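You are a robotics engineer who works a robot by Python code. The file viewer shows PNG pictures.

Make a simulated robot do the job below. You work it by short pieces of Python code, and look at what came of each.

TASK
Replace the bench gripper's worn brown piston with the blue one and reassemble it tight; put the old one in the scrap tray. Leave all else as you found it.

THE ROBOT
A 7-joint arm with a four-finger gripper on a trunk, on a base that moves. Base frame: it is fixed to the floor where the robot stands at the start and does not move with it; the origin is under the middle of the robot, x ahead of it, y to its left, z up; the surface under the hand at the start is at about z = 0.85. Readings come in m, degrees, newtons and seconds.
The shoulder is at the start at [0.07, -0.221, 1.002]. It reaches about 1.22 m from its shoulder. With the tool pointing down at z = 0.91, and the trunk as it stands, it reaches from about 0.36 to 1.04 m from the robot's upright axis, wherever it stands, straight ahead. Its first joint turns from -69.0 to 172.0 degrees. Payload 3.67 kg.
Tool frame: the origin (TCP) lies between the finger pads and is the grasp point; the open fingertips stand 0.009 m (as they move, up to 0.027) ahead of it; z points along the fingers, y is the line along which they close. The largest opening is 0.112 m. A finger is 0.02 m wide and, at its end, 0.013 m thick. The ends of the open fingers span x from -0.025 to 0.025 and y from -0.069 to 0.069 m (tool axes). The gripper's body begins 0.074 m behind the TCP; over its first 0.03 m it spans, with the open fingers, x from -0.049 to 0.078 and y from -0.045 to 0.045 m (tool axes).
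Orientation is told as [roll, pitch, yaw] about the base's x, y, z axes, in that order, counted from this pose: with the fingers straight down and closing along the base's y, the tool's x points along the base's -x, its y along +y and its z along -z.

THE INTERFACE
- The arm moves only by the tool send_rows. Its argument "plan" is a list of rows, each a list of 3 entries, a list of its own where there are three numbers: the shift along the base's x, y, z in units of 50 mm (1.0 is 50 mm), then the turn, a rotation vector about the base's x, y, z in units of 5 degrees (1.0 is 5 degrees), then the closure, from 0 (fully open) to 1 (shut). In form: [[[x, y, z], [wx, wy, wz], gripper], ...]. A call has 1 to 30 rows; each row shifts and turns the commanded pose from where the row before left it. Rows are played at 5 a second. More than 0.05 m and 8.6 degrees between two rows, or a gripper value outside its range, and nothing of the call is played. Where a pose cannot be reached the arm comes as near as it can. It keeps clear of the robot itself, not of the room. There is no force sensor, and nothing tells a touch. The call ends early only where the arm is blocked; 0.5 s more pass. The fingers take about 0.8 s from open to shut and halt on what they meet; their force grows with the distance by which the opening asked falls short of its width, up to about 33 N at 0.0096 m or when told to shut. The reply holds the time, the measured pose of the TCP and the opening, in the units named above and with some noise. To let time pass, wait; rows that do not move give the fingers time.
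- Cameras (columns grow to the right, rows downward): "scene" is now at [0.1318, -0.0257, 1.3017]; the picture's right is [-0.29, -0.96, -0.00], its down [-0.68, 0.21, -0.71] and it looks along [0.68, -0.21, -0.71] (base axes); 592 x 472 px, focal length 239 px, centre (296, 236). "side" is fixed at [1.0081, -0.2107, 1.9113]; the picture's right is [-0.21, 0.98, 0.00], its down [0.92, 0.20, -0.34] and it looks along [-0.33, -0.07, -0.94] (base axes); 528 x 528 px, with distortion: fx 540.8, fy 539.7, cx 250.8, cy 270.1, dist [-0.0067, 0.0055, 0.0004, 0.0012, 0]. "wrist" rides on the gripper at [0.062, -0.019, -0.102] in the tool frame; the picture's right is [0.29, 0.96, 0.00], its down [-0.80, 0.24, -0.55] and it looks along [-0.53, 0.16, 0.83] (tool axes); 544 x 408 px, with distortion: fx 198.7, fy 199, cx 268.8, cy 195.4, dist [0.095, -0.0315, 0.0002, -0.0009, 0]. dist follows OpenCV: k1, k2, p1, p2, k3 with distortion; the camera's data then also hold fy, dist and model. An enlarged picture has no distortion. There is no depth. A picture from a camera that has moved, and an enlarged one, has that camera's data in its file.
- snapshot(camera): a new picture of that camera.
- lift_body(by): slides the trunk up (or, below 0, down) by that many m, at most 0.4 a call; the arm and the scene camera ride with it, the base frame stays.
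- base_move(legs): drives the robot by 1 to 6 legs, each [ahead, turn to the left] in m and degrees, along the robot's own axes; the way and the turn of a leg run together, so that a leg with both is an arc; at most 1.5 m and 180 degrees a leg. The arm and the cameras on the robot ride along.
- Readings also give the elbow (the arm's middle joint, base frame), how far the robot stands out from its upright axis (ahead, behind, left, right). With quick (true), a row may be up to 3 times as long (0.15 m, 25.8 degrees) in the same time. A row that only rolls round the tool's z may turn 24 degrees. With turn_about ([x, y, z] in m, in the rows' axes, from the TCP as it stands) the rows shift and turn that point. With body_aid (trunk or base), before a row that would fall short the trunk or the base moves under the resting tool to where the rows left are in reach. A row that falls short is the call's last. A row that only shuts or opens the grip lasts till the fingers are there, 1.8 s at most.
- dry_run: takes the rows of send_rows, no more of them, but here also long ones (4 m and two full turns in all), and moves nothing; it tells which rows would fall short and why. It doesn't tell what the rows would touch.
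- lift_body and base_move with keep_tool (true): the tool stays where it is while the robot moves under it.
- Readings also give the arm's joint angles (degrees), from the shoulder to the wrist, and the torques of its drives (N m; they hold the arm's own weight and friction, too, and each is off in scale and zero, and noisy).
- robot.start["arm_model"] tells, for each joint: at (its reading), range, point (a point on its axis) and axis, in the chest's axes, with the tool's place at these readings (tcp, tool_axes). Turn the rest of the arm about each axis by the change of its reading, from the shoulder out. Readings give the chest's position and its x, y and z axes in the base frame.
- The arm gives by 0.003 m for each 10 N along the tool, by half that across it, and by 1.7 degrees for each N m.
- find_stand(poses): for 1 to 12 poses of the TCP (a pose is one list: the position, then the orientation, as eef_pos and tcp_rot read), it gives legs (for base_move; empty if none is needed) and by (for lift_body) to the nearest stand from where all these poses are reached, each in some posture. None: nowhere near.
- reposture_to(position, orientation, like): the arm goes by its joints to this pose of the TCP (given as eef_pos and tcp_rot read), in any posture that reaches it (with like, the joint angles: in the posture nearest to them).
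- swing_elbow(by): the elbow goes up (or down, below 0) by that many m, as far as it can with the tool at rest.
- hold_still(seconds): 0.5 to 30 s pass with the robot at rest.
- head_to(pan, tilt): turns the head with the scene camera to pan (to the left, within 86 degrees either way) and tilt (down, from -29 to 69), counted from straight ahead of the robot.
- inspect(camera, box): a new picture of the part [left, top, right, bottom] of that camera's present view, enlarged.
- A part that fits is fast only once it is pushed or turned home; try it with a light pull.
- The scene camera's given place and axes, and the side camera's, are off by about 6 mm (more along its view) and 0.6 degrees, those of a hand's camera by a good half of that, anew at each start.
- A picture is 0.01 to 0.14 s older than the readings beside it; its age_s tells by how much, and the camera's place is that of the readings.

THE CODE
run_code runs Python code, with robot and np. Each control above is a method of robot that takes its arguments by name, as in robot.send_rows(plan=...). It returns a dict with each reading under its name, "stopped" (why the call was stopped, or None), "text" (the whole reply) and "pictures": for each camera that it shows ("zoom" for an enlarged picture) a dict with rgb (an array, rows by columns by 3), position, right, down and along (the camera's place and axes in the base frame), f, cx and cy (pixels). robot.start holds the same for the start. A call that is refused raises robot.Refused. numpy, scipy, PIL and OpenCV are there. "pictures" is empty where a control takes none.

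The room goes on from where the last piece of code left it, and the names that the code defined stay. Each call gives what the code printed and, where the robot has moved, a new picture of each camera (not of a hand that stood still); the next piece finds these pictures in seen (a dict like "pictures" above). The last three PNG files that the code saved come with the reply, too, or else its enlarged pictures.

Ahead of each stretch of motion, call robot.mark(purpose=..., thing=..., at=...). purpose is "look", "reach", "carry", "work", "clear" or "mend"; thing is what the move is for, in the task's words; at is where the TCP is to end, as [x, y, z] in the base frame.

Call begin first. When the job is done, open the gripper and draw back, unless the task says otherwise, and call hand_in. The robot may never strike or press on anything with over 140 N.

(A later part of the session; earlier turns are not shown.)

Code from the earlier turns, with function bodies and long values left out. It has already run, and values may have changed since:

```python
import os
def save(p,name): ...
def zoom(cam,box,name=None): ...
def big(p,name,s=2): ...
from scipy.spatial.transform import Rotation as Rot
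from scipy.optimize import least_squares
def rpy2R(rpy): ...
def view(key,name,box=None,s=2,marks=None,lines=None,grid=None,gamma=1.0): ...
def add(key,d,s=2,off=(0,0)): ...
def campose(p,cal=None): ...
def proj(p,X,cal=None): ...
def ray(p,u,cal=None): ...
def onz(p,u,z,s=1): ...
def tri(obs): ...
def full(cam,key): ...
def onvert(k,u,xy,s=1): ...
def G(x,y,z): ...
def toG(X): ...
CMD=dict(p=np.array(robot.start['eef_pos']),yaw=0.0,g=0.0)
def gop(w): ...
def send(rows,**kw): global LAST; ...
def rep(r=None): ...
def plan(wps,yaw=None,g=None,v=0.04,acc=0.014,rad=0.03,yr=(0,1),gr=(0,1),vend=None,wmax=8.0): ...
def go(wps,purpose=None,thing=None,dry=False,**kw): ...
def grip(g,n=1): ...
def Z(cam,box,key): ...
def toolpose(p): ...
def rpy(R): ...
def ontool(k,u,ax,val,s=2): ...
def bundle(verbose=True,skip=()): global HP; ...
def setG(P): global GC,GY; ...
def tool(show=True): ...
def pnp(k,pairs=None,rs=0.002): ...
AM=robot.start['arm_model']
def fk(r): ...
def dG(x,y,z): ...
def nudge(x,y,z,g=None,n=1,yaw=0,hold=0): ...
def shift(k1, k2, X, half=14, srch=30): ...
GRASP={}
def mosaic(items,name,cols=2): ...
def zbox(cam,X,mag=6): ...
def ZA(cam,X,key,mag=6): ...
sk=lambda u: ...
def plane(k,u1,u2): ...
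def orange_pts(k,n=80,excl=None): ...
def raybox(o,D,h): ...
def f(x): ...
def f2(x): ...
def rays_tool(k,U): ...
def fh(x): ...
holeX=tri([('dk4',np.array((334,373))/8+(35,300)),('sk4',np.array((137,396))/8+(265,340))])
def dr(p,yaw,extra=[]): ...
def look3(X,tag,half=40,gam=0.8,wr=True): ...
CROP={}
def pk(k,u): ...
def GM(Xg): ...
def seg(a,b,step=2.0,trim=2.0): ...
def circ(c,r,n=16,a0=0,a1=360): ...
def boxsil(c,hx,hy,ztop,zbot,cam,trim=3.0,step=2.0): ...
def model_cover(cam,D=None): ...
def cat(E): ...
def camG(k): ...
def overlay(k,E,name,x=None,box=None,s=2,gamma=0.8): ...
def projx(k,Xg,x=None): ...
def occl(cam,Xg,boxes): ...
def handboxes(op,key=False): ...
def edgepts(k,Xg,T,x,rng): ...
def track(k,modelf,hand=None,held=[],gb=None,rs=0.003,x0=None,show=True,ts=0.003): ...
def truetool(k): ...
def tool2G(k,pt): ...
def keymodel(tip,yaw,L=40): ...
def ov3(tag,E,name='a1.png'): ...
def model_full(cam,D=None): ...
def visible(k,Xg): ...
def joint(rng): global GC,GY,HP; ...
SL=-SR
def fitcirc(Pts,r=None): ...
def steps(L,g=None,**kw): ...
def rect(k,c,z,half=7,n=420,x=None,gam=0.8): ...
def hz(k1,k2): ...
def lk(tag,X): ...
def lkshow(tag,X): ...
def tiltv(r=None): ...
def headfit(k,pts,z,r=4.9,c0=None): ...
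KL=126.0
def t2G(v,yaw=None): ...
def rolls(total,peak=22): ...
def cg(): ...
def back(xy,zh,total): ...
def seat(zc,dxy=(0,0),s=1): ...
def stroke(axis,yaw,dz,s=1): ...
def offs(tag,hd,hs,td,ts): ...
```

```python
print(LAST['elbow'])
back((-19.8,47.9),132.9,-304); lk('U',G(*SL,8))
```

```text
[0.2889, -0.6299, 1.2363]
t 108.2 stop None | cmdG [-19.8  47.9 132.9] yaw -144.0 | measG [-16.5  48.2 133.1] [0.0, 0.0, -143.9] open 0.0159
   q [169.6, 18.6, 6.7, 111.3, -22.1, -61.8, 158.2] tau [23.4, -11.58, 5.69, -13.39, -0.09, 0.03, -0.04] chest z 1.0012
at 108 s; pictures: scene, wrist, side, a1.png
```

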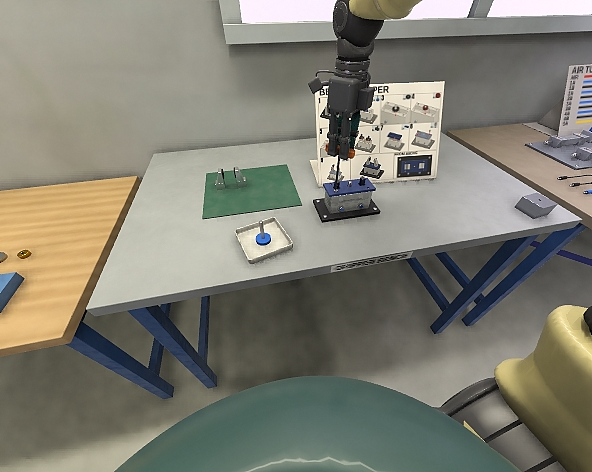

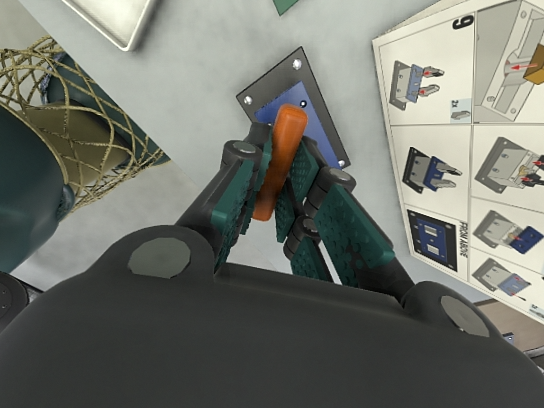

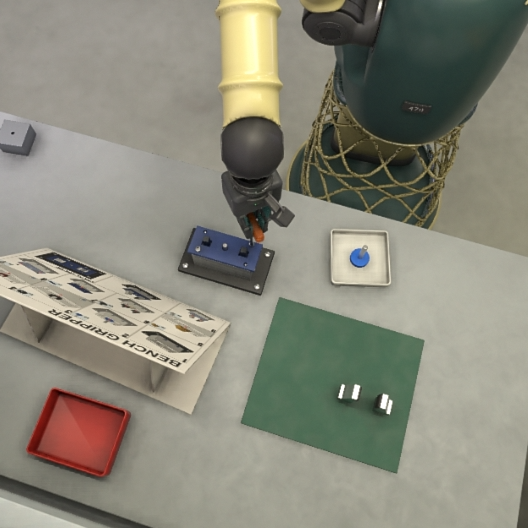

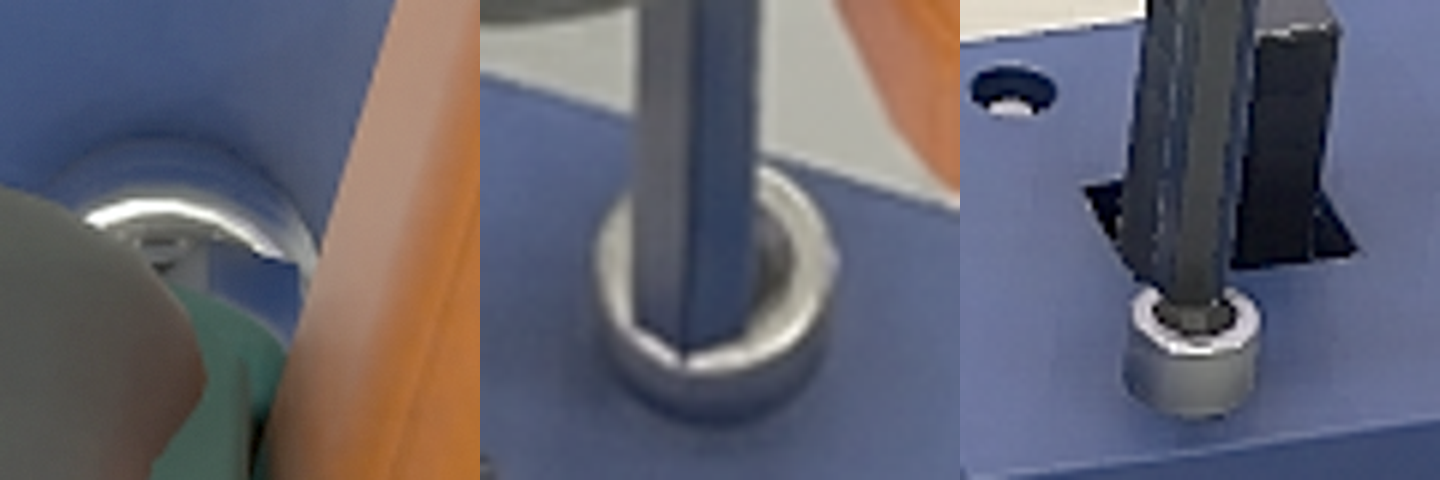

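```python
mv=offs('U',(715,267),(1195,318),(691,293),(1192,293))
steps([(mv[0]/2,mv[1]/2,0,0),(mv[0]/2,mv[1]/2,0,0),(0,0,0,0)])
lk('V0',G(*SL,8)); os.rename('a1.png','a2.png'); HOV=cg()[:2]
e=seat(128.4)
if e<1.8: stroke((-20.9,47.8),160,0.4)
lk('V',G(*SL,8))
```

```text
head [-20.7325  47.8052   6.1206] tip [-18.9282  47.432    7.1315] move [-1.8044  0.3733 -1.0109]
t 109.0 stop None | cmdG [-21.6  48.3 132.9] yaw -144.0 | measG [-17.2  47.1 133. ] [0.0, 0.1, -143.9] open 0.0159
   q [169.6, 19.3, 7.3, 111.4, -23.0, -62.1, 158.9] tau [23.09, -12.22, 6.01, -13.68, 0.04, -0.14, -0.08] chest z 1.001
t 110.7 stop None | cmdG [-21.6  48.3 128.4] yaw -129.0 | measG [-17.8  49.6 129.1] [-0.3, 0.0, -129.0] open 0.0159
   q [168.7, 22.9, 10.3, 111.5, -27.2, -63.7, 148.3] tau [23.07, -12.02, 5.99, -12.23, -0.23, 0.4, -0.02] chest z 1.0012
   tool G [-19.62  47.76 129.94] rpy [  -0.32   -0.06 -128.94]  minus cmd [ 1.98 -0.51  1.54]
   above cmd 0.56 tilt [-0.25  0.17]
t 114.5 stop None | cmdG [-20.9  47.8 128.8] yaw 160.0 | measG [-19.2  47.4 131.3] [-0.3, -0.4, 160.1] open 0.0159
   q [139.3, 55.8, 61.4, 111.6, -60.5, -93.6, -110.2] tau [27.26, -18.35, 13.93, -8.18, -0.73, -0.37, 0.04] chest z 1.0033
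   tool G [-20.68  47.84 131.45] rpy [ -0.35  -0.44 160.09]  minus cmd [0.22 0.04 2.65]
   tilt [-0.31  0.39]
at 114 s; pictures: scene, wrist, side, a2.png, a1.png
```

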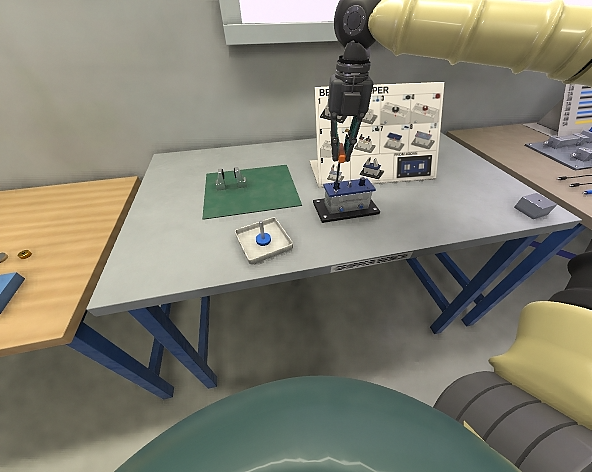

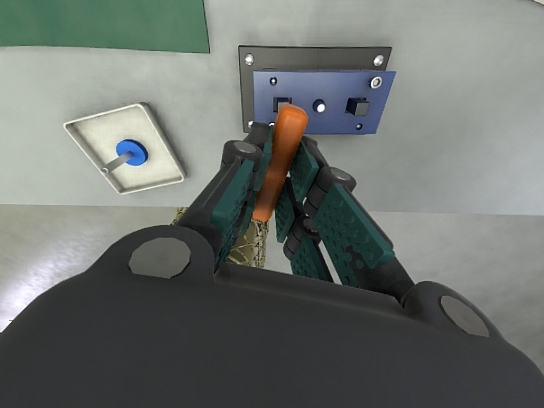

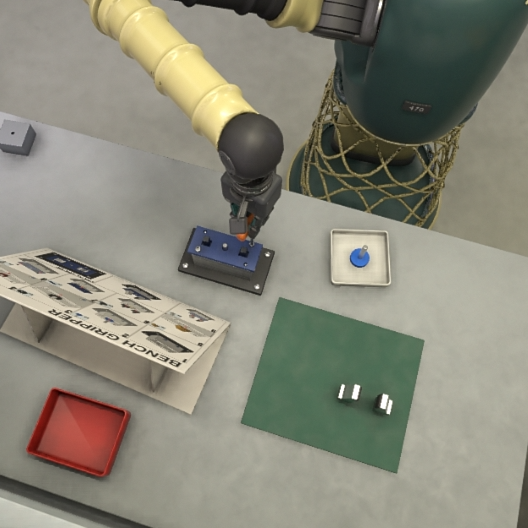

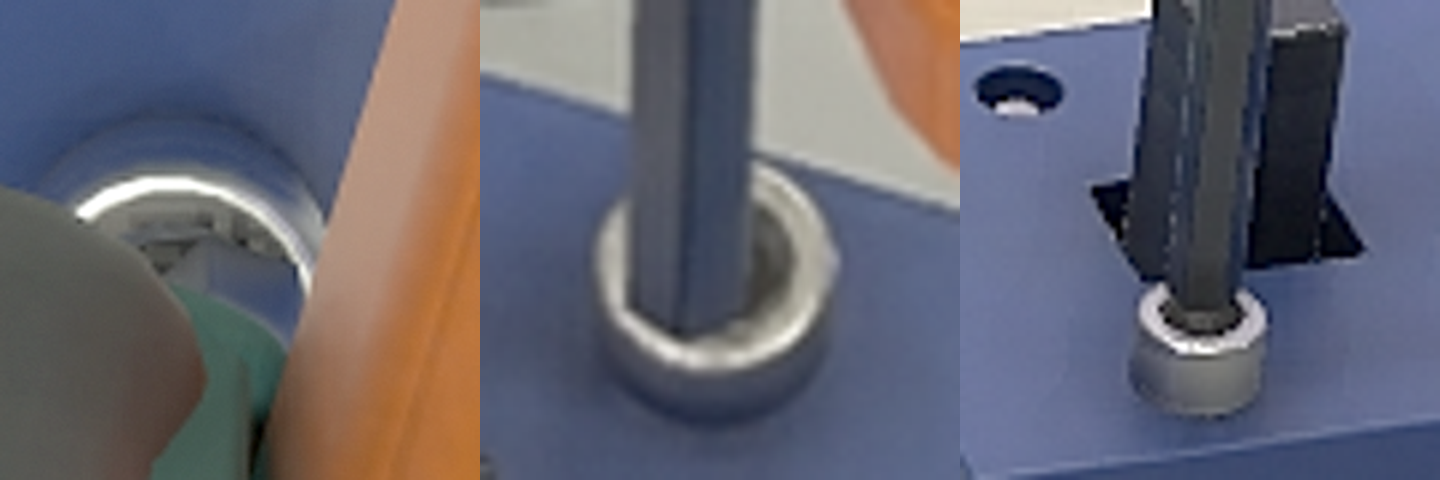

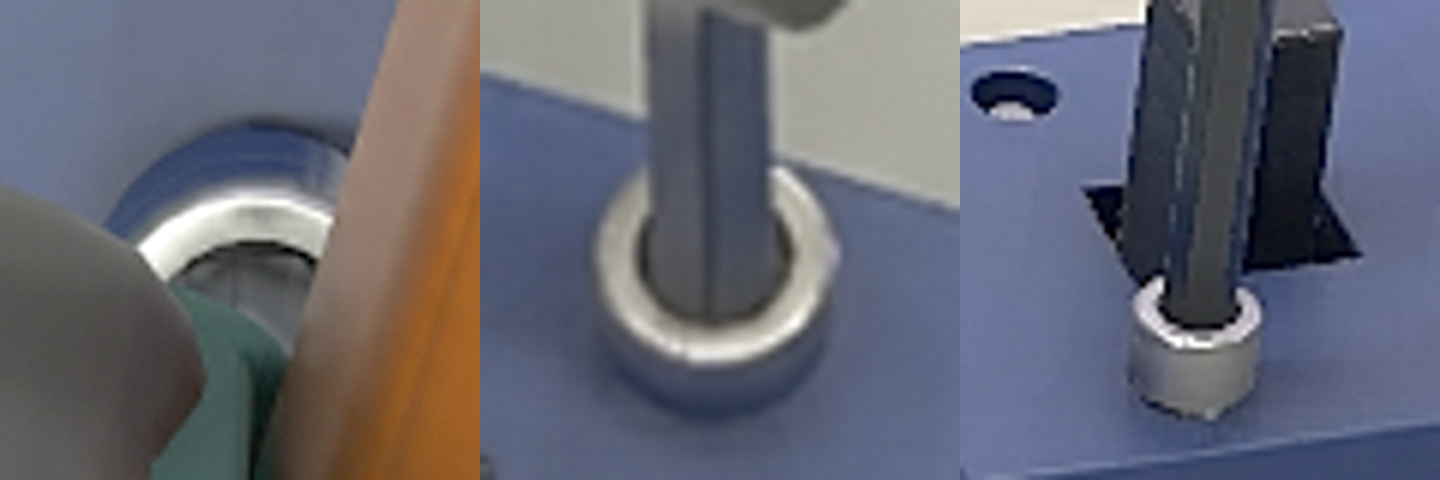

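```python
back((-21.3,49.0),133.7,-304); lk('W0',G(*SL,8)); os.rename('a1.png','a2.png')
e=seat(129.2)
if e<1.8: stroke((-21.0,48.2),160,0.4)
lk('W',G(*SL,8))
```

```text
t 118.8 stop None | cmdG [-21.3  49.  133.7] yaw -144.0 | measG [-18.4  49.4 133.6] [-0.2, -0.1, -143.7] open 0.0159
   q [169.5, 20.0, 8.0, 111.4, -23.8, -62.6, 159.8] tau [24.91, -12.17, 6.31, -13.86, 0.01, -0.08, -0.05] chest z 1.0024
t 120.4 stop None | cmdG [-21.3  49.  129.2] yaw -129.0 | measG [-19.8  49.7 130.3] [0.3, -0.2, -128.7] open 0.0159
   q [169.0, 23.4, 10.8, 112.0, -28.1, -63.6, 148.9] tau [22.13, -12.51, 6.52, -12.49, 0.01, -0.01, -0.02] chest z 1.0021
   tool G [-21.08  49.05 131.09] rpy [   0.3     0.09 -128.71]  minus cmd [0.22 0.05 1.89]
   above cmd 0.94 tilt [ 0.14 -0.33]
t 124.1 stop None | cmdG [-21.   48.2 129.6] yaw 160.0 | measG [-19.2  49.  131.7] [-0.2, -0.4, 160.1] open 0.0159
   q [138.8, 55.9, 62.2, 111.6, -60.6, -94.0, -110.0] tau [27.26, -19.26, 15.04, -7.46, -0.45, 0.1, 0.01] chest z 1.0026
   tool G [-20.8   47.87 131.69] rpy [ -0.35  -0.39 160.21]  minus cmd [ 0.2  -0.33  2.09]
   tilt [-0.34  0.3 ]
at 124 s; pictures: scene, wrist, side, a2.png, a1.png
```

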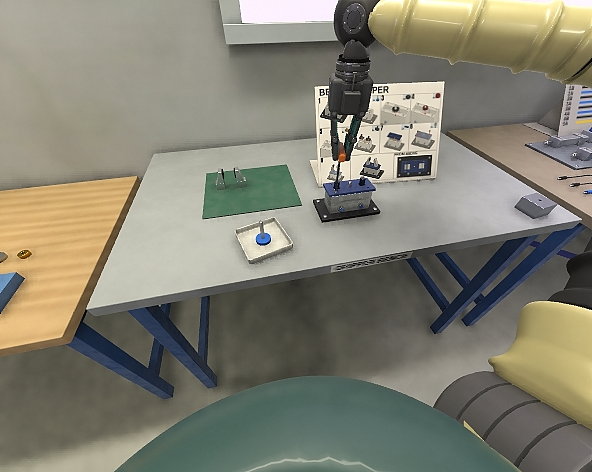

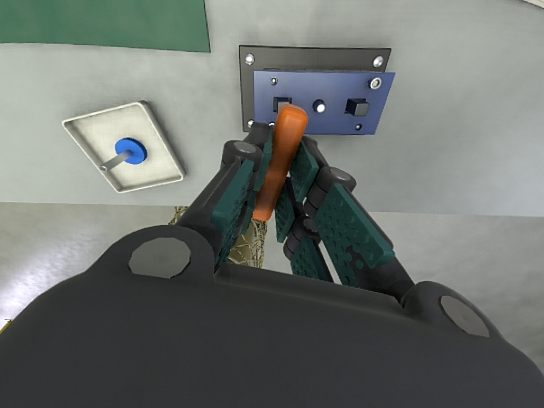

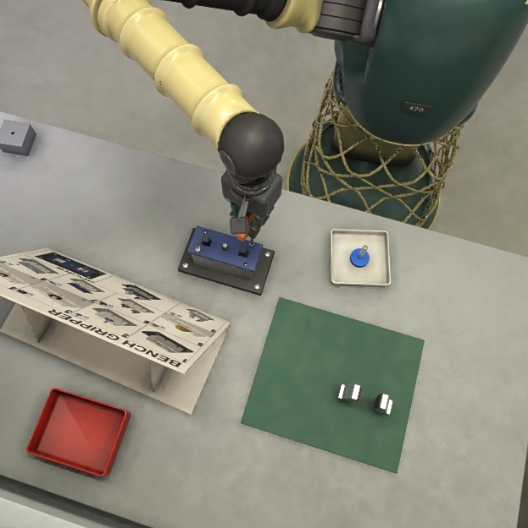

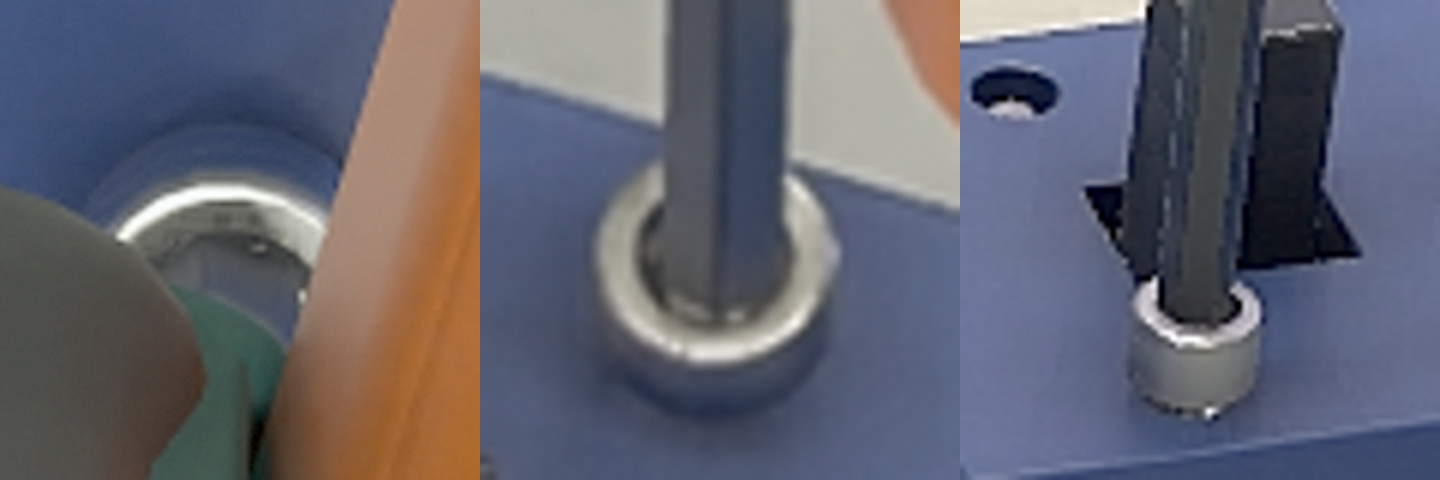

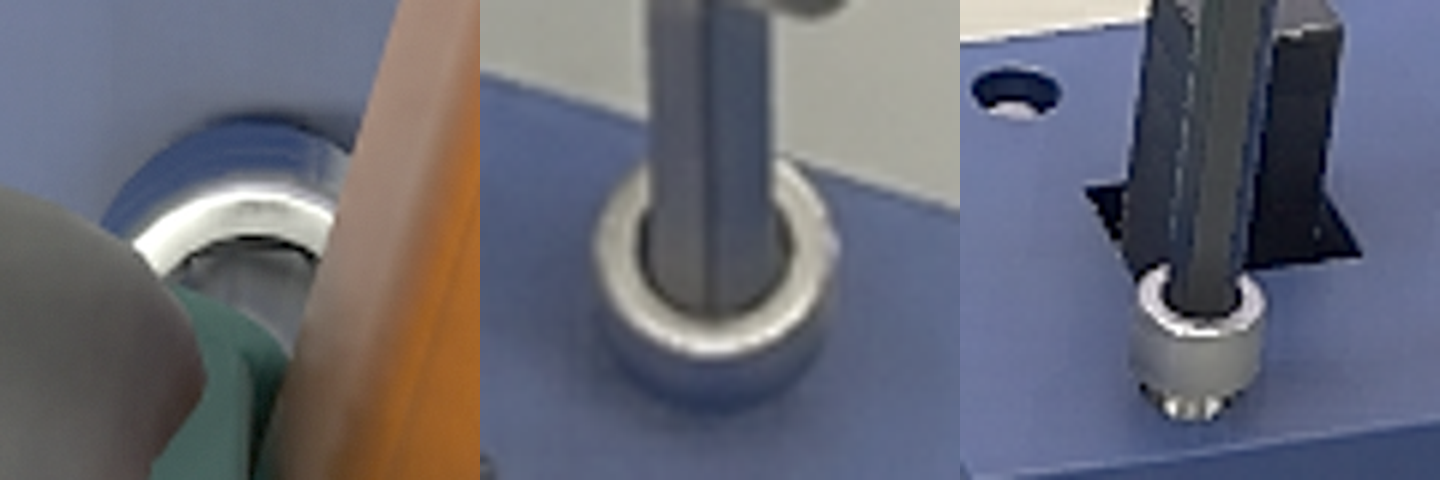

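```python
back((-21.3,48.7),134.5,-304)
e=seat(130.0)
if e<1.8:
    stroke((-21.1,48.2),160,0.4); lk('X',G(*SL,8)); os.rename('a1.png','a2.png')
    back((-21.3,48.7),135.4,-304)
    e=seat(130.9)
    if e<1.8: stroke((-21.1,48.2),160,0.4)
lk('Y',G(*SL,8))
```

```text
t 128.7 stop None | cmdG [-21.3  48.7 134.5] yaw -144.0 | measG [-18.3  49.3 134.7] [0.0, 0.3, -144.0] open 0.0159
   q [169.7, 20.6, 8.3, 111.7, -24.5, -62.5, 160.8] tau [23.61, -11.66, 6.04, -13.64, 0.0, -0.06, -0.04] chest z 1.0028
t 130.2 stop None | cmdG [-21.3  48.7 130. ] yaw -129.0 | measG [-18.1  49.1 132.3] [-0.1, -0.2, -129.3] open 0.0159
   q [168.6, 23.9, 11.3, 111.5, -28.6, -64.4, 149.9] tau [22.22, -13.62, 6.79, -12.34, 0.32, 0.29, 0.11] chest z 1.0021
   tool G [-21.25  49.1  132.87] rpy [  -0.2    -0.23 -129.3 ]  minus cmd [0.05 0.4  2.87]
   above cmd 2.03 tilt [-0.2  -0.11]
at 130 s; pictures: scene, wrist, side, a1.png
```

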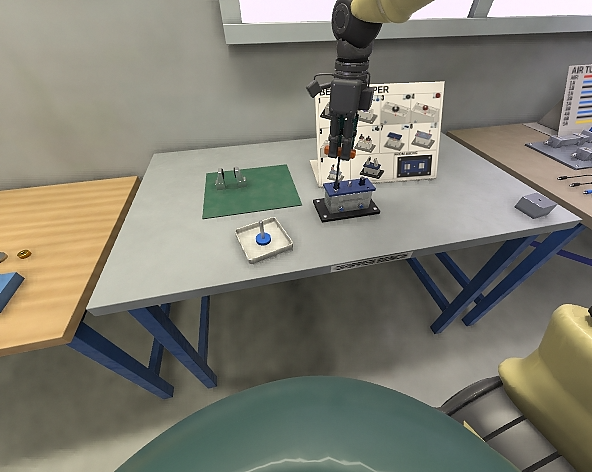

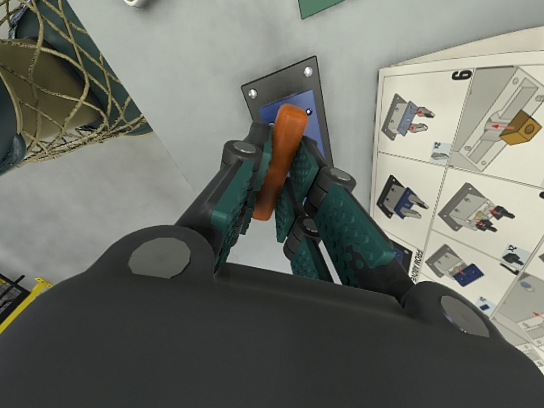

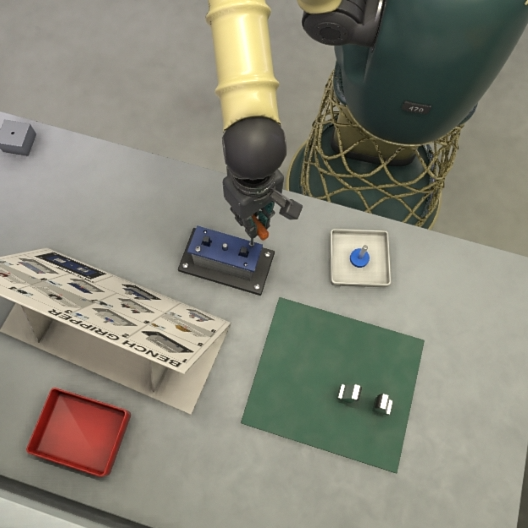

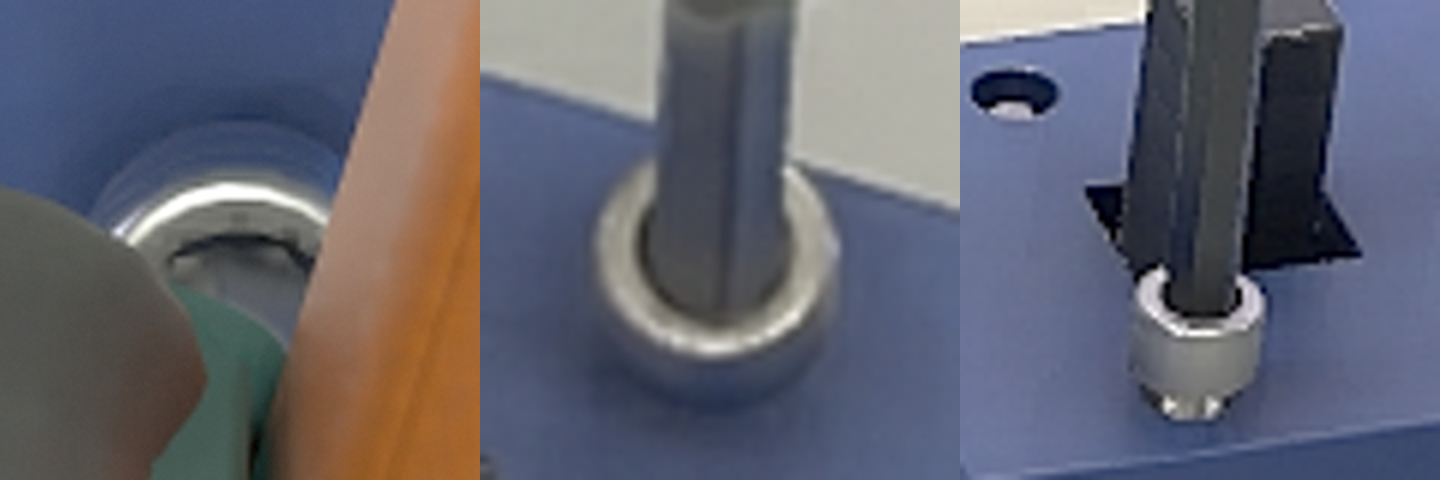

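```python
stroke((-21.1,48.2),160,0.5); lk('X',G(*SL,8)); os.rename('a1.png','a2.png')
back((-21.3,48.7),135.4,-304); f4=LAST['joint torques'][3]
e=seat(130.9)
if e<1.8 or (e<2.5 and LAST['joint torques'][3]-f4<2.2): stroke((-21.1,48.2),160,0.4)
lk('Y',G(*SL,8))
```

```text
t 133.9 stop None | cmdG [-21.1  48.2 130.5] yaw 160.0 | measG [-19.7  49.  132.4] [-0.3, -0.3, 160.2] open 0.0159
   q [138.7, 56.0, 62.4, 111.7, -60.8, -94.1, -110.0] tau [27.96, -18.0, 13.62, -7.27, -0.46, -0.64, 0.06] chest z 1.003
   tool G [-20.93  47.76 133.32] rpy [ -0.34  -0.22 160.19]  minus cmd [ 0.17 -0.44  2.82]
   tilt [-0.21  0.37]
t 138.4 stop None | cmdG [-21.3  48.7 135.4] yaw -144.0 | measG [-18.8  49.6 133. ] [0.0, -0.2, -143.6] open 0.0159
   q [169.5, 20.9, 8.8, 111.4, -24.9, -63.2, 160.8] tau [24.27, -11.89, 7.12, -14.13, 0.17, 0.17, -0.07] chest z 1.0011
t 140.1 stop None | cmdG [-21.3  48.7 130.9] yaw -129.0 | measG [-17.9  49.6 133.2] [-0.3, -0.6, -129.1] open 0.0159
   q [168.3, 24.2, 11.6, 111.2, -28.8, -65.0, 149.7] tau [22.59, -13.41, 6.77, -12.35, -0.12, 0.78, -0.03] chest z 1.0025
   tool G [-19.85  47.95 133.46] rpy [  -0.36   -0.45 -128.97]  minus cmd [ 1.45 -0.75  2.56]
   above cmd 1.87 tilt [-0.58 -0.33]
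t 143.8 stop None | cmdG [-21.1  48.2 131.3] yaw 160.0 | measG [-17.8  48.2 132.5] [-0.3, -0.4, 160.3] open 0.0159
   q [138.6, 56.0, 62.7, 111.3, -60.5, -94.4, -110.2] tau [27.13, -19.05, 14.38, -7.21, -0.46, 0.16, 0.11] chest z 1.0023
   tool G [-20.35  46.81 133.37] rpy [ -0.28  -0.44 160.31]  minus cmd [ 0.75 -1.39  2.07]
   tilt [-0.31  0.39]
at 144 s; pictures: scene, wrist, side, a2.png, a1.png
```

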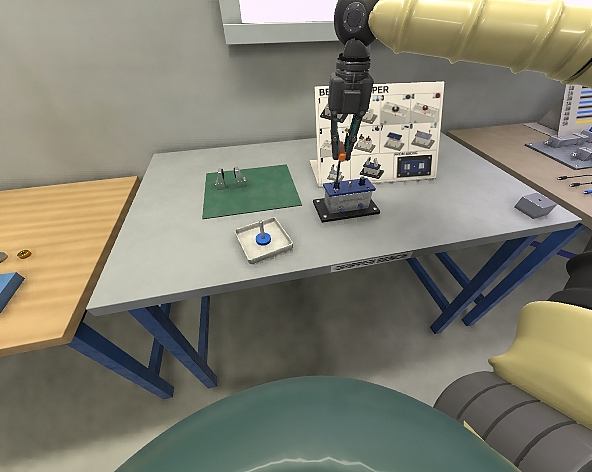

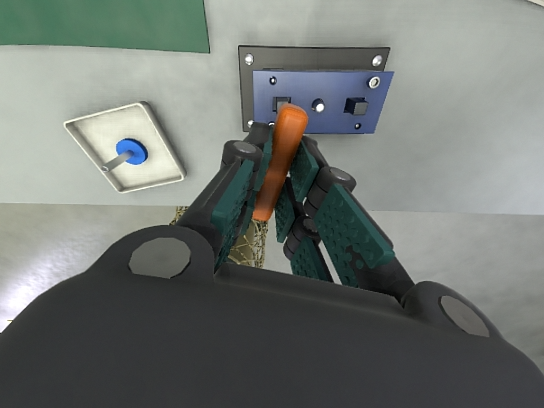

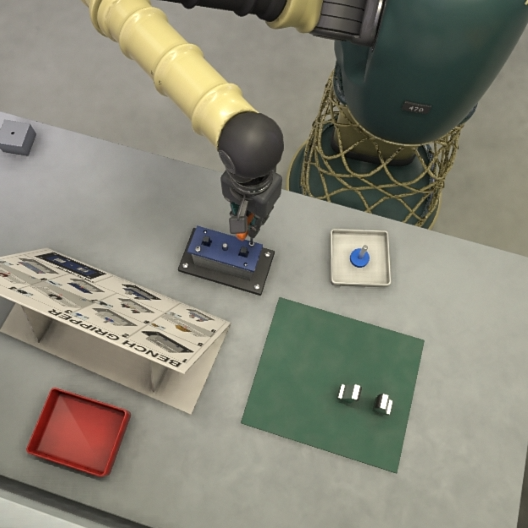

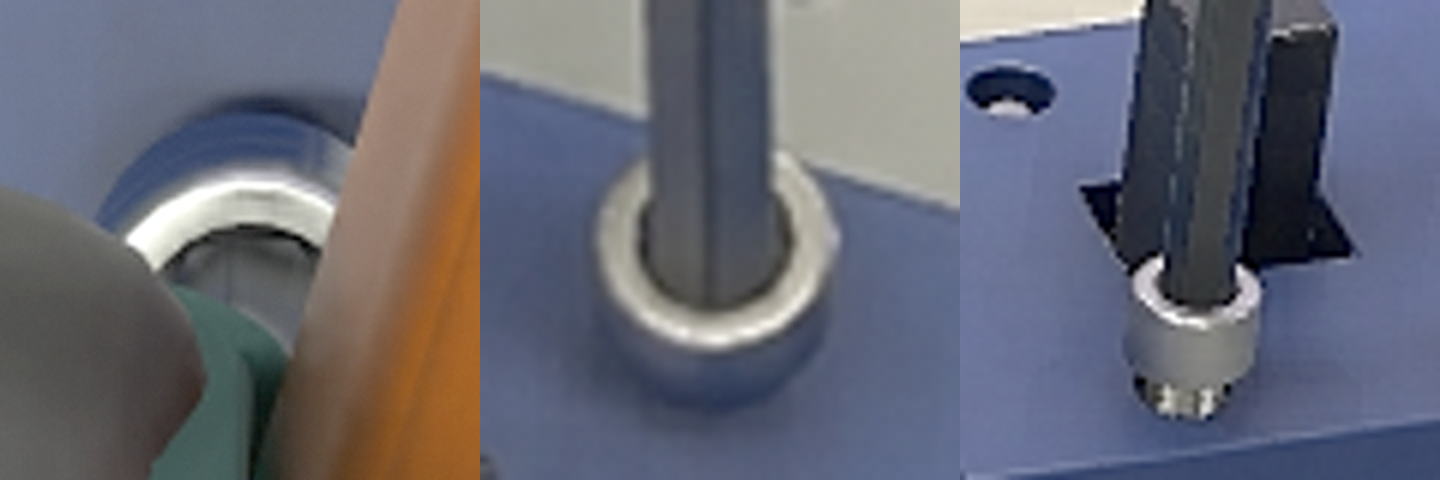

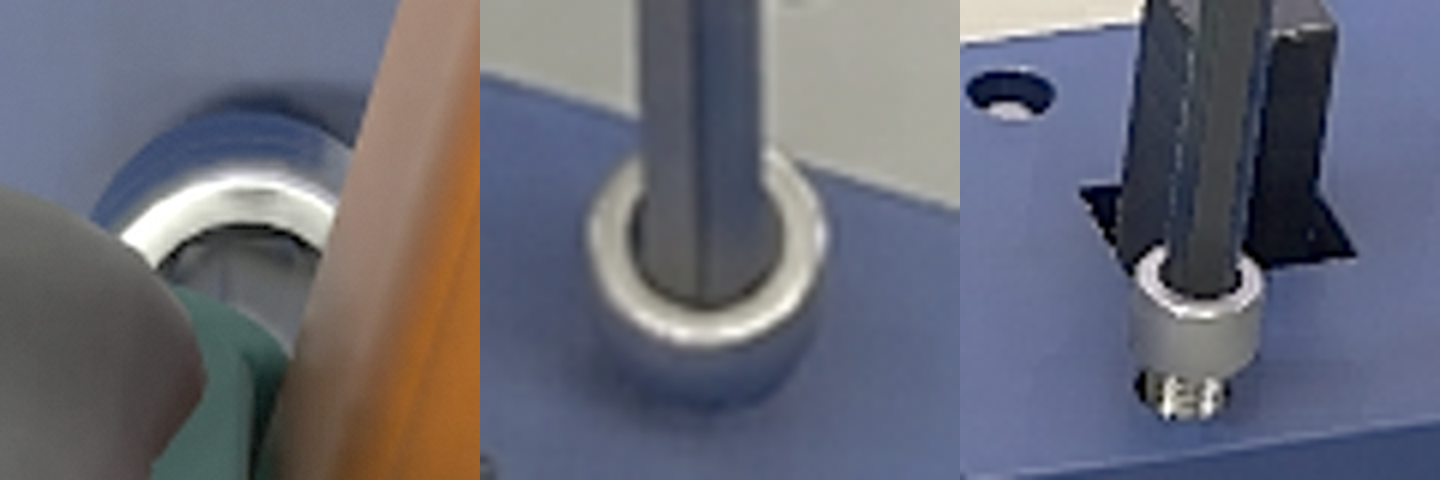

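```python
robot.mark(purpose='carry',thing='hex key out of the screw',at=list(map(float,CMD['p']+[0,0,0.012])))
steps([(-0.6,0.8,1.0,0),(0,0,3,0),(0,0,7,0)])
lk('Z',G(*SL,8))
Z('wrist',[265,119,279,129.5],'t'); view('t','a2.png',s=1.2,gamma=0.7)
```

```text
t 144.7 stop None | cmdG [-21.7  49.  142.3] yaw 160.0 | measG [-18.5  49.6 142.6] [-0.2, -0.2, 160.3] open 0.0159
   q [139.2, 55.5, 62.8, 110.8, -60.2, -94.9, -110.1] tau [29.14, -18.88, 15.43, -8.15, -0.07, -0.11, -0.01] chest z 1.0023
at 145 s; pictures: scene, wrist, side, a1.png, a2.png
```

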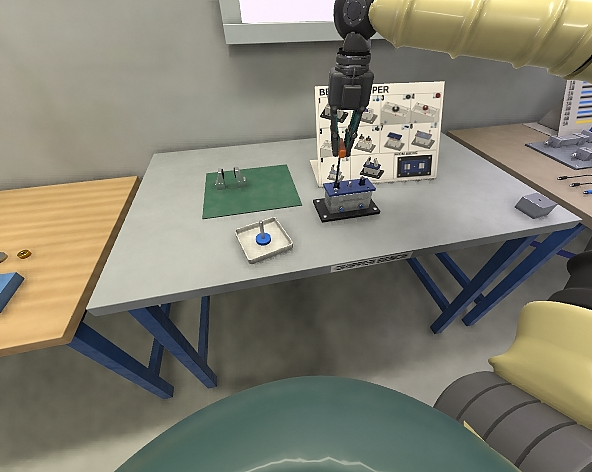

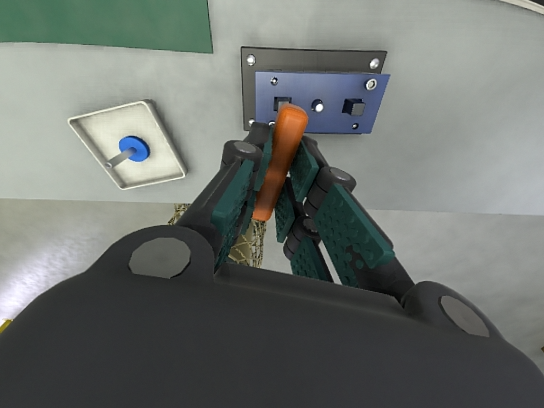

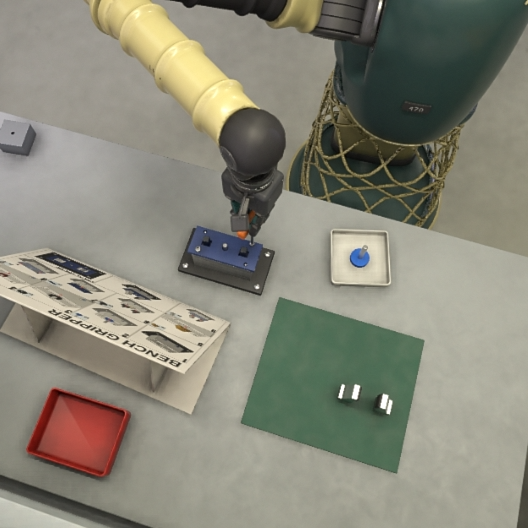

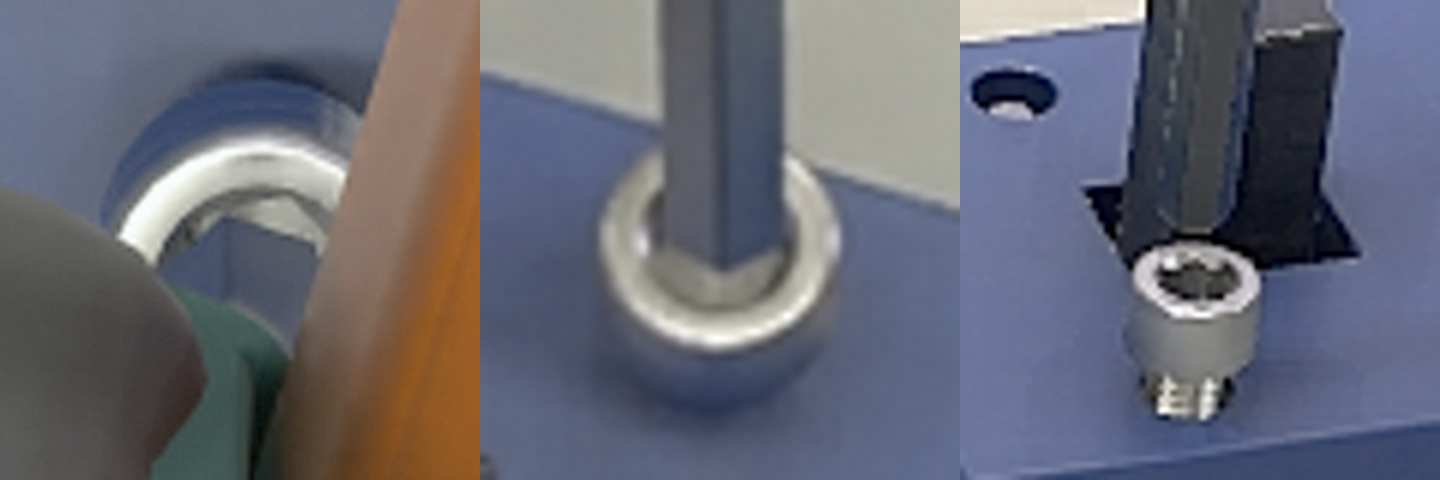

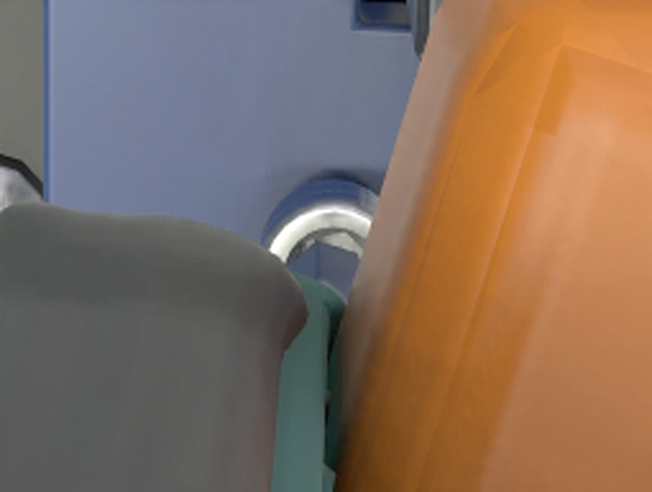

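```python
kp,ky=GRASP['key']; c=cg()
wp=[G(c[0],c[1],178),np.r_[kp[:2]+[0.02,0.06],1.10],np.r_[kp[:2],1.06],np.r_[kp[:2],1.022]]
rq=plan(wp,yaw=ky,rad=0.03,yr=(0.02,0.9),wmax=16,acc=0.01,v=0.04); print(len(rq),robot.dry_run(plan=rq)['text'])
robot.mark(purpose='carry',thing='hex key back to its stand',at=list(map(float,kp)))
send(rq+[[[0,0,0],[0,0,0],1.0]],quick=True); rep(); tool()
lk('a',holeX+[0,0,0.003])
```

```text
21 would fall short: row 12, 13, 14, 15, 16, 17, 18, 19, 20, 21 (row 12: joint 1, 6 at its end (1 is at the shoulder); short by 0.029 m and 11.0 degrees; another posture of the arm reaches the last pose; with body_aid the robot looks for a place from which the rows are in reach)
t 147.7 stop None | cmdG [-134.8 -537.2   92.2] yaw -68.2 | measG [ -79.7 -277.8  174.1] [0.1, 0.0, 26.3] open 0.0159
   q [169.5, 79.6, 39.6, 102.8, -72.1, -115.2, -5.0] tau [16.98, -41.29, 16.14, -3.64, 0.11, -0.11, 0.0] chest z 1.0009
   tool G [ -81.66 -276.8   175.09] rpy [ 0.12  0.12 26.29]  minus cmd [ 53.14 260.37  82.91]
at 148 s; pictures: scene, wrist, side, a1.png
```

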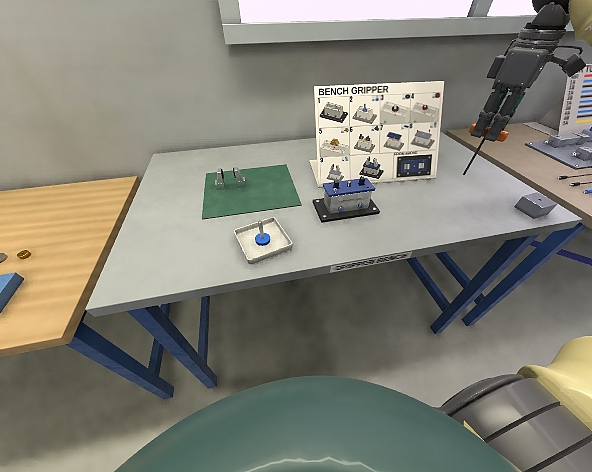

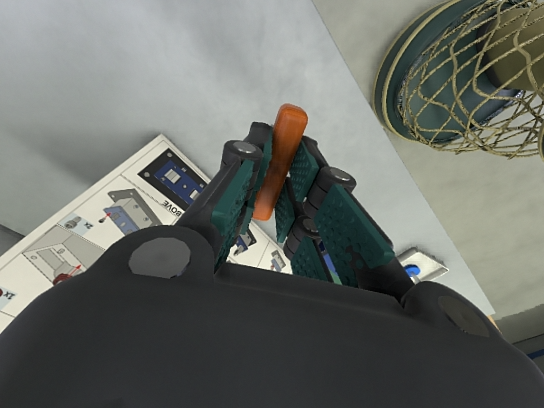

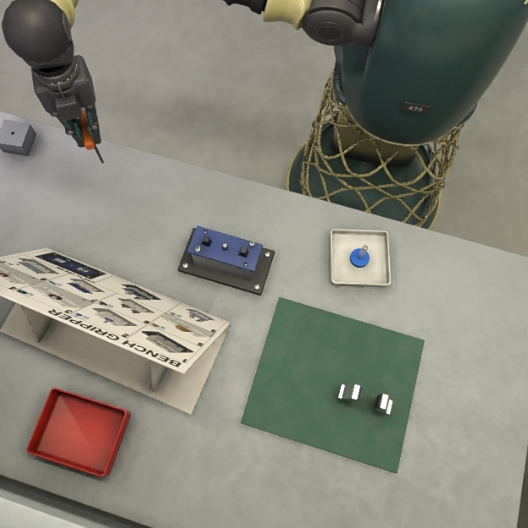

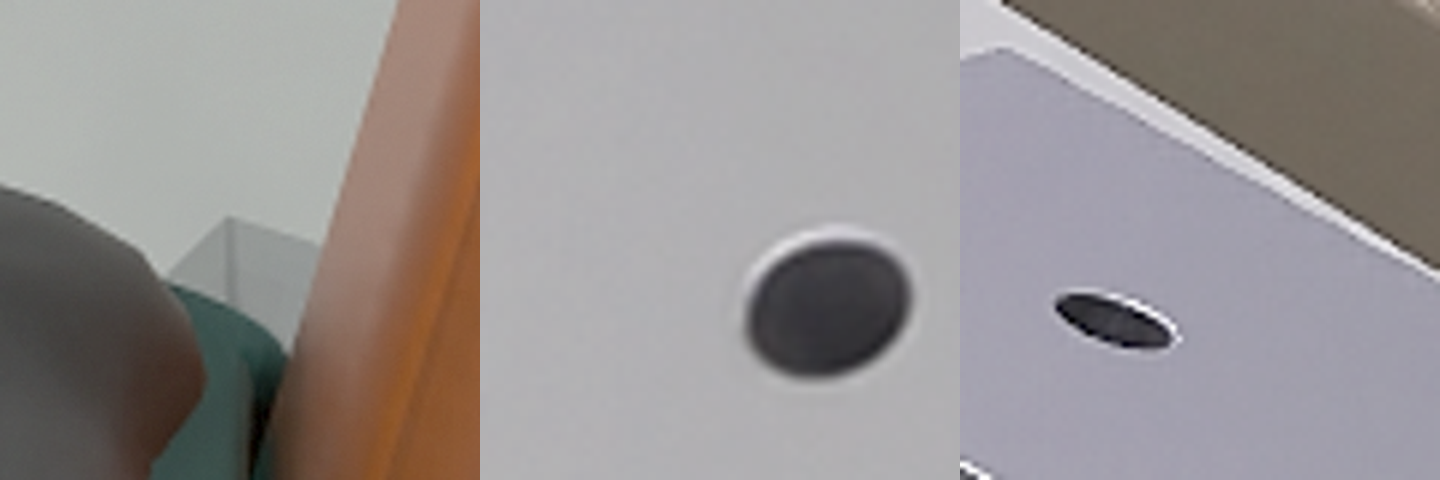

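```python
print(LAST['text'])
def fkfull(q,chest=np.array([0.0012,-0.0011,1.0026])):
    R=np.eye(3); t=np.zeros(3); pts_=[]
    for q_,q0,pt,ax in zip(q,AM['at'],AM['point'],AM['axis']):
        pts_.append(chest+R@np.array(pt)+t)
        ax=np.array(ax)/np.linalg.norm(ax); Rj=Rot.from_rotvec(ax*np.radians(q_-q0)).as_matrix(); tj=np.array(pt)-Rj@np.array(pt)
        t=t+R@tj; R=R@Rj
    return chest+R@np.array(AM['tcp'])+t,R@np.array(AM['tool_axes']).T,pts_
qa=np.array(LAST['joint angles']); qb=np.array([159.6,22,-58.8,82.5,7.2,-68,3.6])
for s_ in np.linspace(0,1,9):
    p_,R_,pts_=fkfull(qa+(qb-qa)*s_); print(np.round(p_,3),np.round(p_+R_[:,2]*0.126,3),np.round(rpy(R_)),np.round(pts_[3],2))
```

```text
t: 147.7
eef_pos: [0.5324, -0.6068, 1.1039]
tcp_rot: [0.1, 0.0, 26.3]
opening: 0.0159
joint angles: [169.5, 79.6, 39.6, 102.8, -72.1, -115.2, -5.0]
joint torques: [16.98, -41.29, 16.14, -3.64, 0.11, -0.11, 0.0]
elbow: [0.1192, -0.7296, 1.1128]
out of reach, approached as far as the arm can: row 12 (row 12: joint 1, 6 at its end (1 is at the shoulder); short by 0.033 m and 13.0 degrees)
joints allow a turn about the tool's z of: [170.0, -160.0]
trunk travel left (down, up): [-0.45, 0.39]
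robot x, y, heading: [0.0017, -0.0013, 0.2]
stands out: [0.594, 0.28, 0.3, 0.812]
chest position: [-0.0001, -0.0012, 1.0009]
chest axes: [[1.0, -0.0001, -0.0002], [0.0001, 1.0, 0.0014], [0.0002, -0.0014, 1.0]]
head pan, tilt: [-17.1, 45.0]
[ 0.533 -0.605  1.105] [ 0.533 -0.605  0.979] [-0.  0. 26.] [ 0.12 -0.73  1.11]
[ 0.555 -0.582  1.053] [ 0.532 -0.572  0.929] [ 8.  8. 25.] [ 0.14 -0.71  1.17]
[ 0.561 -0.577  1.003] [ 0.521 -0.556  0.886] [15. 15. 19.] [ 0.16 -0.69  1.22]
[ 0.557 -0.589  0.964] [ 0.508 -0.557  0.852] [18. 21. 10.] [ 0.17 -0.66  1.26]
[ 0.547 -0.619  0.938] [ 0.497 -0.578  0.83 ] [18. 26. -3.] [ 0.19 -0.63  1.31]
[ 0.533 -0.665  0.931] [ 0.49  -0.62   0.821] [ 13.  27. -20.] [ 0.21 -0.59  1.34]
[ 0.514 -0.726  0.948] [ 0.485 -0.685  0.832] [  6.  23. -38.] [ 0.22 -0.55  1.38]
[ 0.491 -0.794  0.994] [ 0.477 -0.768  0.871] [  2.  13. -54.] [ 0.24 -0.5   1.41]
[ 0.462 -0.859  1.075] [ 0.463 -0.86   0.949] [  0.  -1. -67.] [ 0.25 -0.45  1.44]
at 148 s; pictures: none, as the robot has not moved
```

```python
robot.mark(purpose='mend',thing='raise the elbow to reach the key stand',at=LAST['eef_pos'])
LAST=robot.swing_elbow(by=0.37); print(LAST['text'])
o,R=tool()
BIAS=np.array([0.0023,0.0005,0.0003])
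def resync():
    o,R=tool(False); CMD['p']=((np.array(LAST['eef_pos'])-BIAS)+(o-np.array([0.0005,0,0.0008])))/2; y=rpy(R)[2]; CMD['yaw']=float(y+360*np.round((CMD['yaw']-y)/360)); print('resync',cg(),CMD['yaw'],rpy(R))
CMD['yaw']=26; resync()
wp=[np.r_[kp[:2]+[0.005,0.02],1.09],np.r_[kp[:2],1.055],np.r_[kp[:2],1.022]]
go(wp,yaw=ky,rad=0.03,yr=(0,0.9),dry=True)
```

```text
t: 148.2
eef_pos: [0.5309, -0.6089, 1.1021]
tcp_rot: [0.2, 0.0, 26.3]
opening: 0.0159
joint angles: [169.5, 79.7, 39.6, 102.6, -72.2, -115.2, -5.1]
joint torques: [17.41, -41.81, 16.3, -3.63, 0.04, 0.04, 0.02]
elbow: [0.1227, -0.7297, 1.1103]
out of reach, approached as far as the arm can: row 1
trunk travel left (down, up): [-0.45, 0.39]
robot x, y, heading: [0.0017, -0.0013, 0.2]
stands out: [0.594, 0.28, 0.3, 0.812]
chest position: [-0.0001, -0.0014, 1.0009]
chest axes: [[1.0, -0.0001, -0.0002], [0.0001, 1.0, 0.0017], [0.0002, -0.0017, 1.0]]
head pan, tilt: [-17.1, 45.0]
   tool G [ -81.31 -278.96  173.92] rpy [ 0.17  0.11 26.31]  minus cmd [ 53.49 258.21  81.74]
resync [ -82.5193 -279.8867  172.5534] 26.311710460061462 [ 0.17    0.1079 26.3117]
16 would fall short: row 1, 2, 3, 4, 5, 6, 7, 8, 9, 10, 11, 12 (row 1: joint 1, 6 at its end (1 is at the shoulder); short by 0.004 m and 1.0 degrees; another posture of the arm reaches the last pose; with body_aid the robot looks for a place from which the rows are in reach)
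at 148 s; pictures: scene, wrist, side
```

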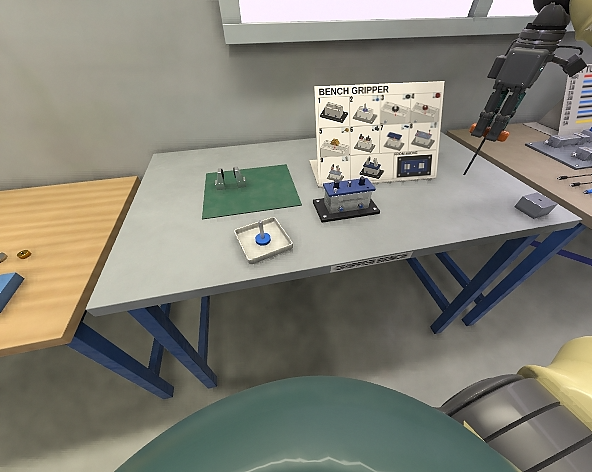

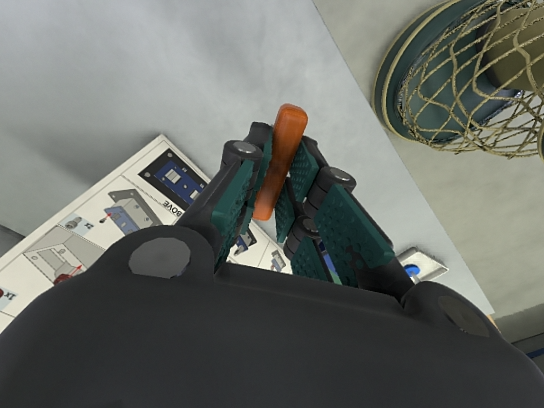

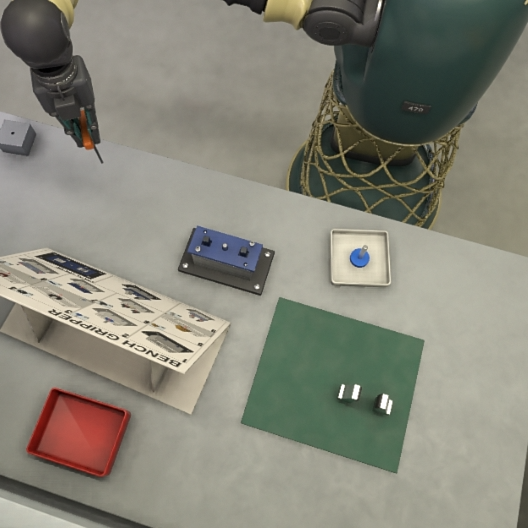

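```python
def ik_sw(p,yaw,q0,ez,chz=1.0026):
    ch=np.array([0.0012,-0.0011,chz]); Rd=rpy2R([0,0,yaw])
    def f(q):
        p_,R_,pts_=fkfull(q,ch); return np.r_[(p_-p)*1000,Rot.from_matrix(R_@Rd.T).as_rotvec()*300,(q[1]-ez)]
    s=least_squares(f,q0); return s.x,np.abs(s.fun).max(),fkfull(s.x,ch)[2][3]
for p_,dz in [(CMD['p'],0),(CMD['p'],0.05),(CMD['p'],0.1),(CMD['p']+[0.06,0,0],0),(CMD['p']+[0.04,0,-0.05],0)]:
    q=np.array(LAST['joint angles']); out=[]
    for q2 in [76,70,60,50,40,30,20,10]:
        q,e,el=ik_sw(p_,26,q,q2,1.0026+dz); out.append((q2,round(q[0]),round(q[5]),round(e,1)))
    print(p_,dz,out)
```

```text
[ 0.5294 -0.6086  1.1024] 0 [(76, 183, -110, np.float64(0.0)), (70, 189, -104, np.float64(0.0)), (60, 191, -95, np.float64(0.0)), (50, 190, -86, np.float64(0.0)), (40, 187, -78, np.float64(0.0)), (30, 183, -71, np.float64(0.0)), (20, 178, -66, np.float64(0.0)), (10, 171, -64, np.float64(0.0))]
[ 0.5294 -0.6086  1.1024] 0.05 [(76, 191, -105, np.float64(0.0)), (70, 193, -99, np.float64(0.0)), (60, 192, -89, np.float64(0.0)), (50, 190, -80, np.float64(0.0)), (40, 186, -72, np.float64(0.0)), (30, 181, -65, np.float64(0.0)), (20, 176, -60, np.float64(0.0)), (10, 168, -58, np.float64(0.0))]
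[ 0.5294 -0.6086  1.1024] 0.1 [(76, 196, -100, np.float64(0.0)), (70, 195, -93, np.float64(0.0)), (60, 192, -84, np.float64(0.0)), (50, 188, -74, np.float64(0.0)), (40, 184, -66, np.float64(0.0)), (30, 178, -59, np.float64(0.0)), (20, 172, -54, np.float64(0.0)), (10, 165, -53, np.float64(0.0))]
[ 0.5894 -0.6086  1.1024] 0 [(76, 152, -113, np.float64(0.0)), (70, 170, -105, np.float64(0.0)), (60, 178, -94, np.float64(0.0)), (50, 180, -86, np.float64(0.0)), (40, 179, -78, np.float64(0.0)), (30, 176, -72, np.float64(0.0)), (20, 171, -67, np.float64(0.0)), (10, 165, -66, np.float64(0.0))]
[ 0.5694 -0.6086  1.0524] 0 [(76, 173, -105, np.float64(0.0)), (70, 180, -98, np.float64(0.0)), (60, 183, -89, np.float64(0.0)), (50, 183, -80, np.float64(0.0)), (40, 180, -72, np.float64(0.0)), (30, 176, -66, np.float64(0.0)), (20, 171, -61, np.float64(0.0)), (10, 164, -60, np.float64(0.0))]
at 148 s; pictures: none, as the robot has not moved
```

```python
tg=np.r_[kp[:2],1.11]
qb,e_,_=ik_sw(tg,ky,[159.6,22,-58.8,82.5,7.2,-68,3.6],20); print(qb,e_)
robot.mark(purpose='mend',thing='bring the hex key over its stand with the elbow up',at=list(map(float,tg)))
try:
    LAST=robot.reposture_to(position=list(map(float,tg)),orientation=[0,0,float(ky)],like=[float(v) for v in qb]); print(LAST['text'])
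    CMD['yaw']=ky; resync()
except robot.Refused as ex: print('refused',ex)
```

```text
[157.8387  20.     -62.5839  79.9223  11.4119 -72.8363   0.9208] 5.551115123125783e-12
refused it found no way there; nothing moved
at 148 s; pictures: scene, wrist, side
```

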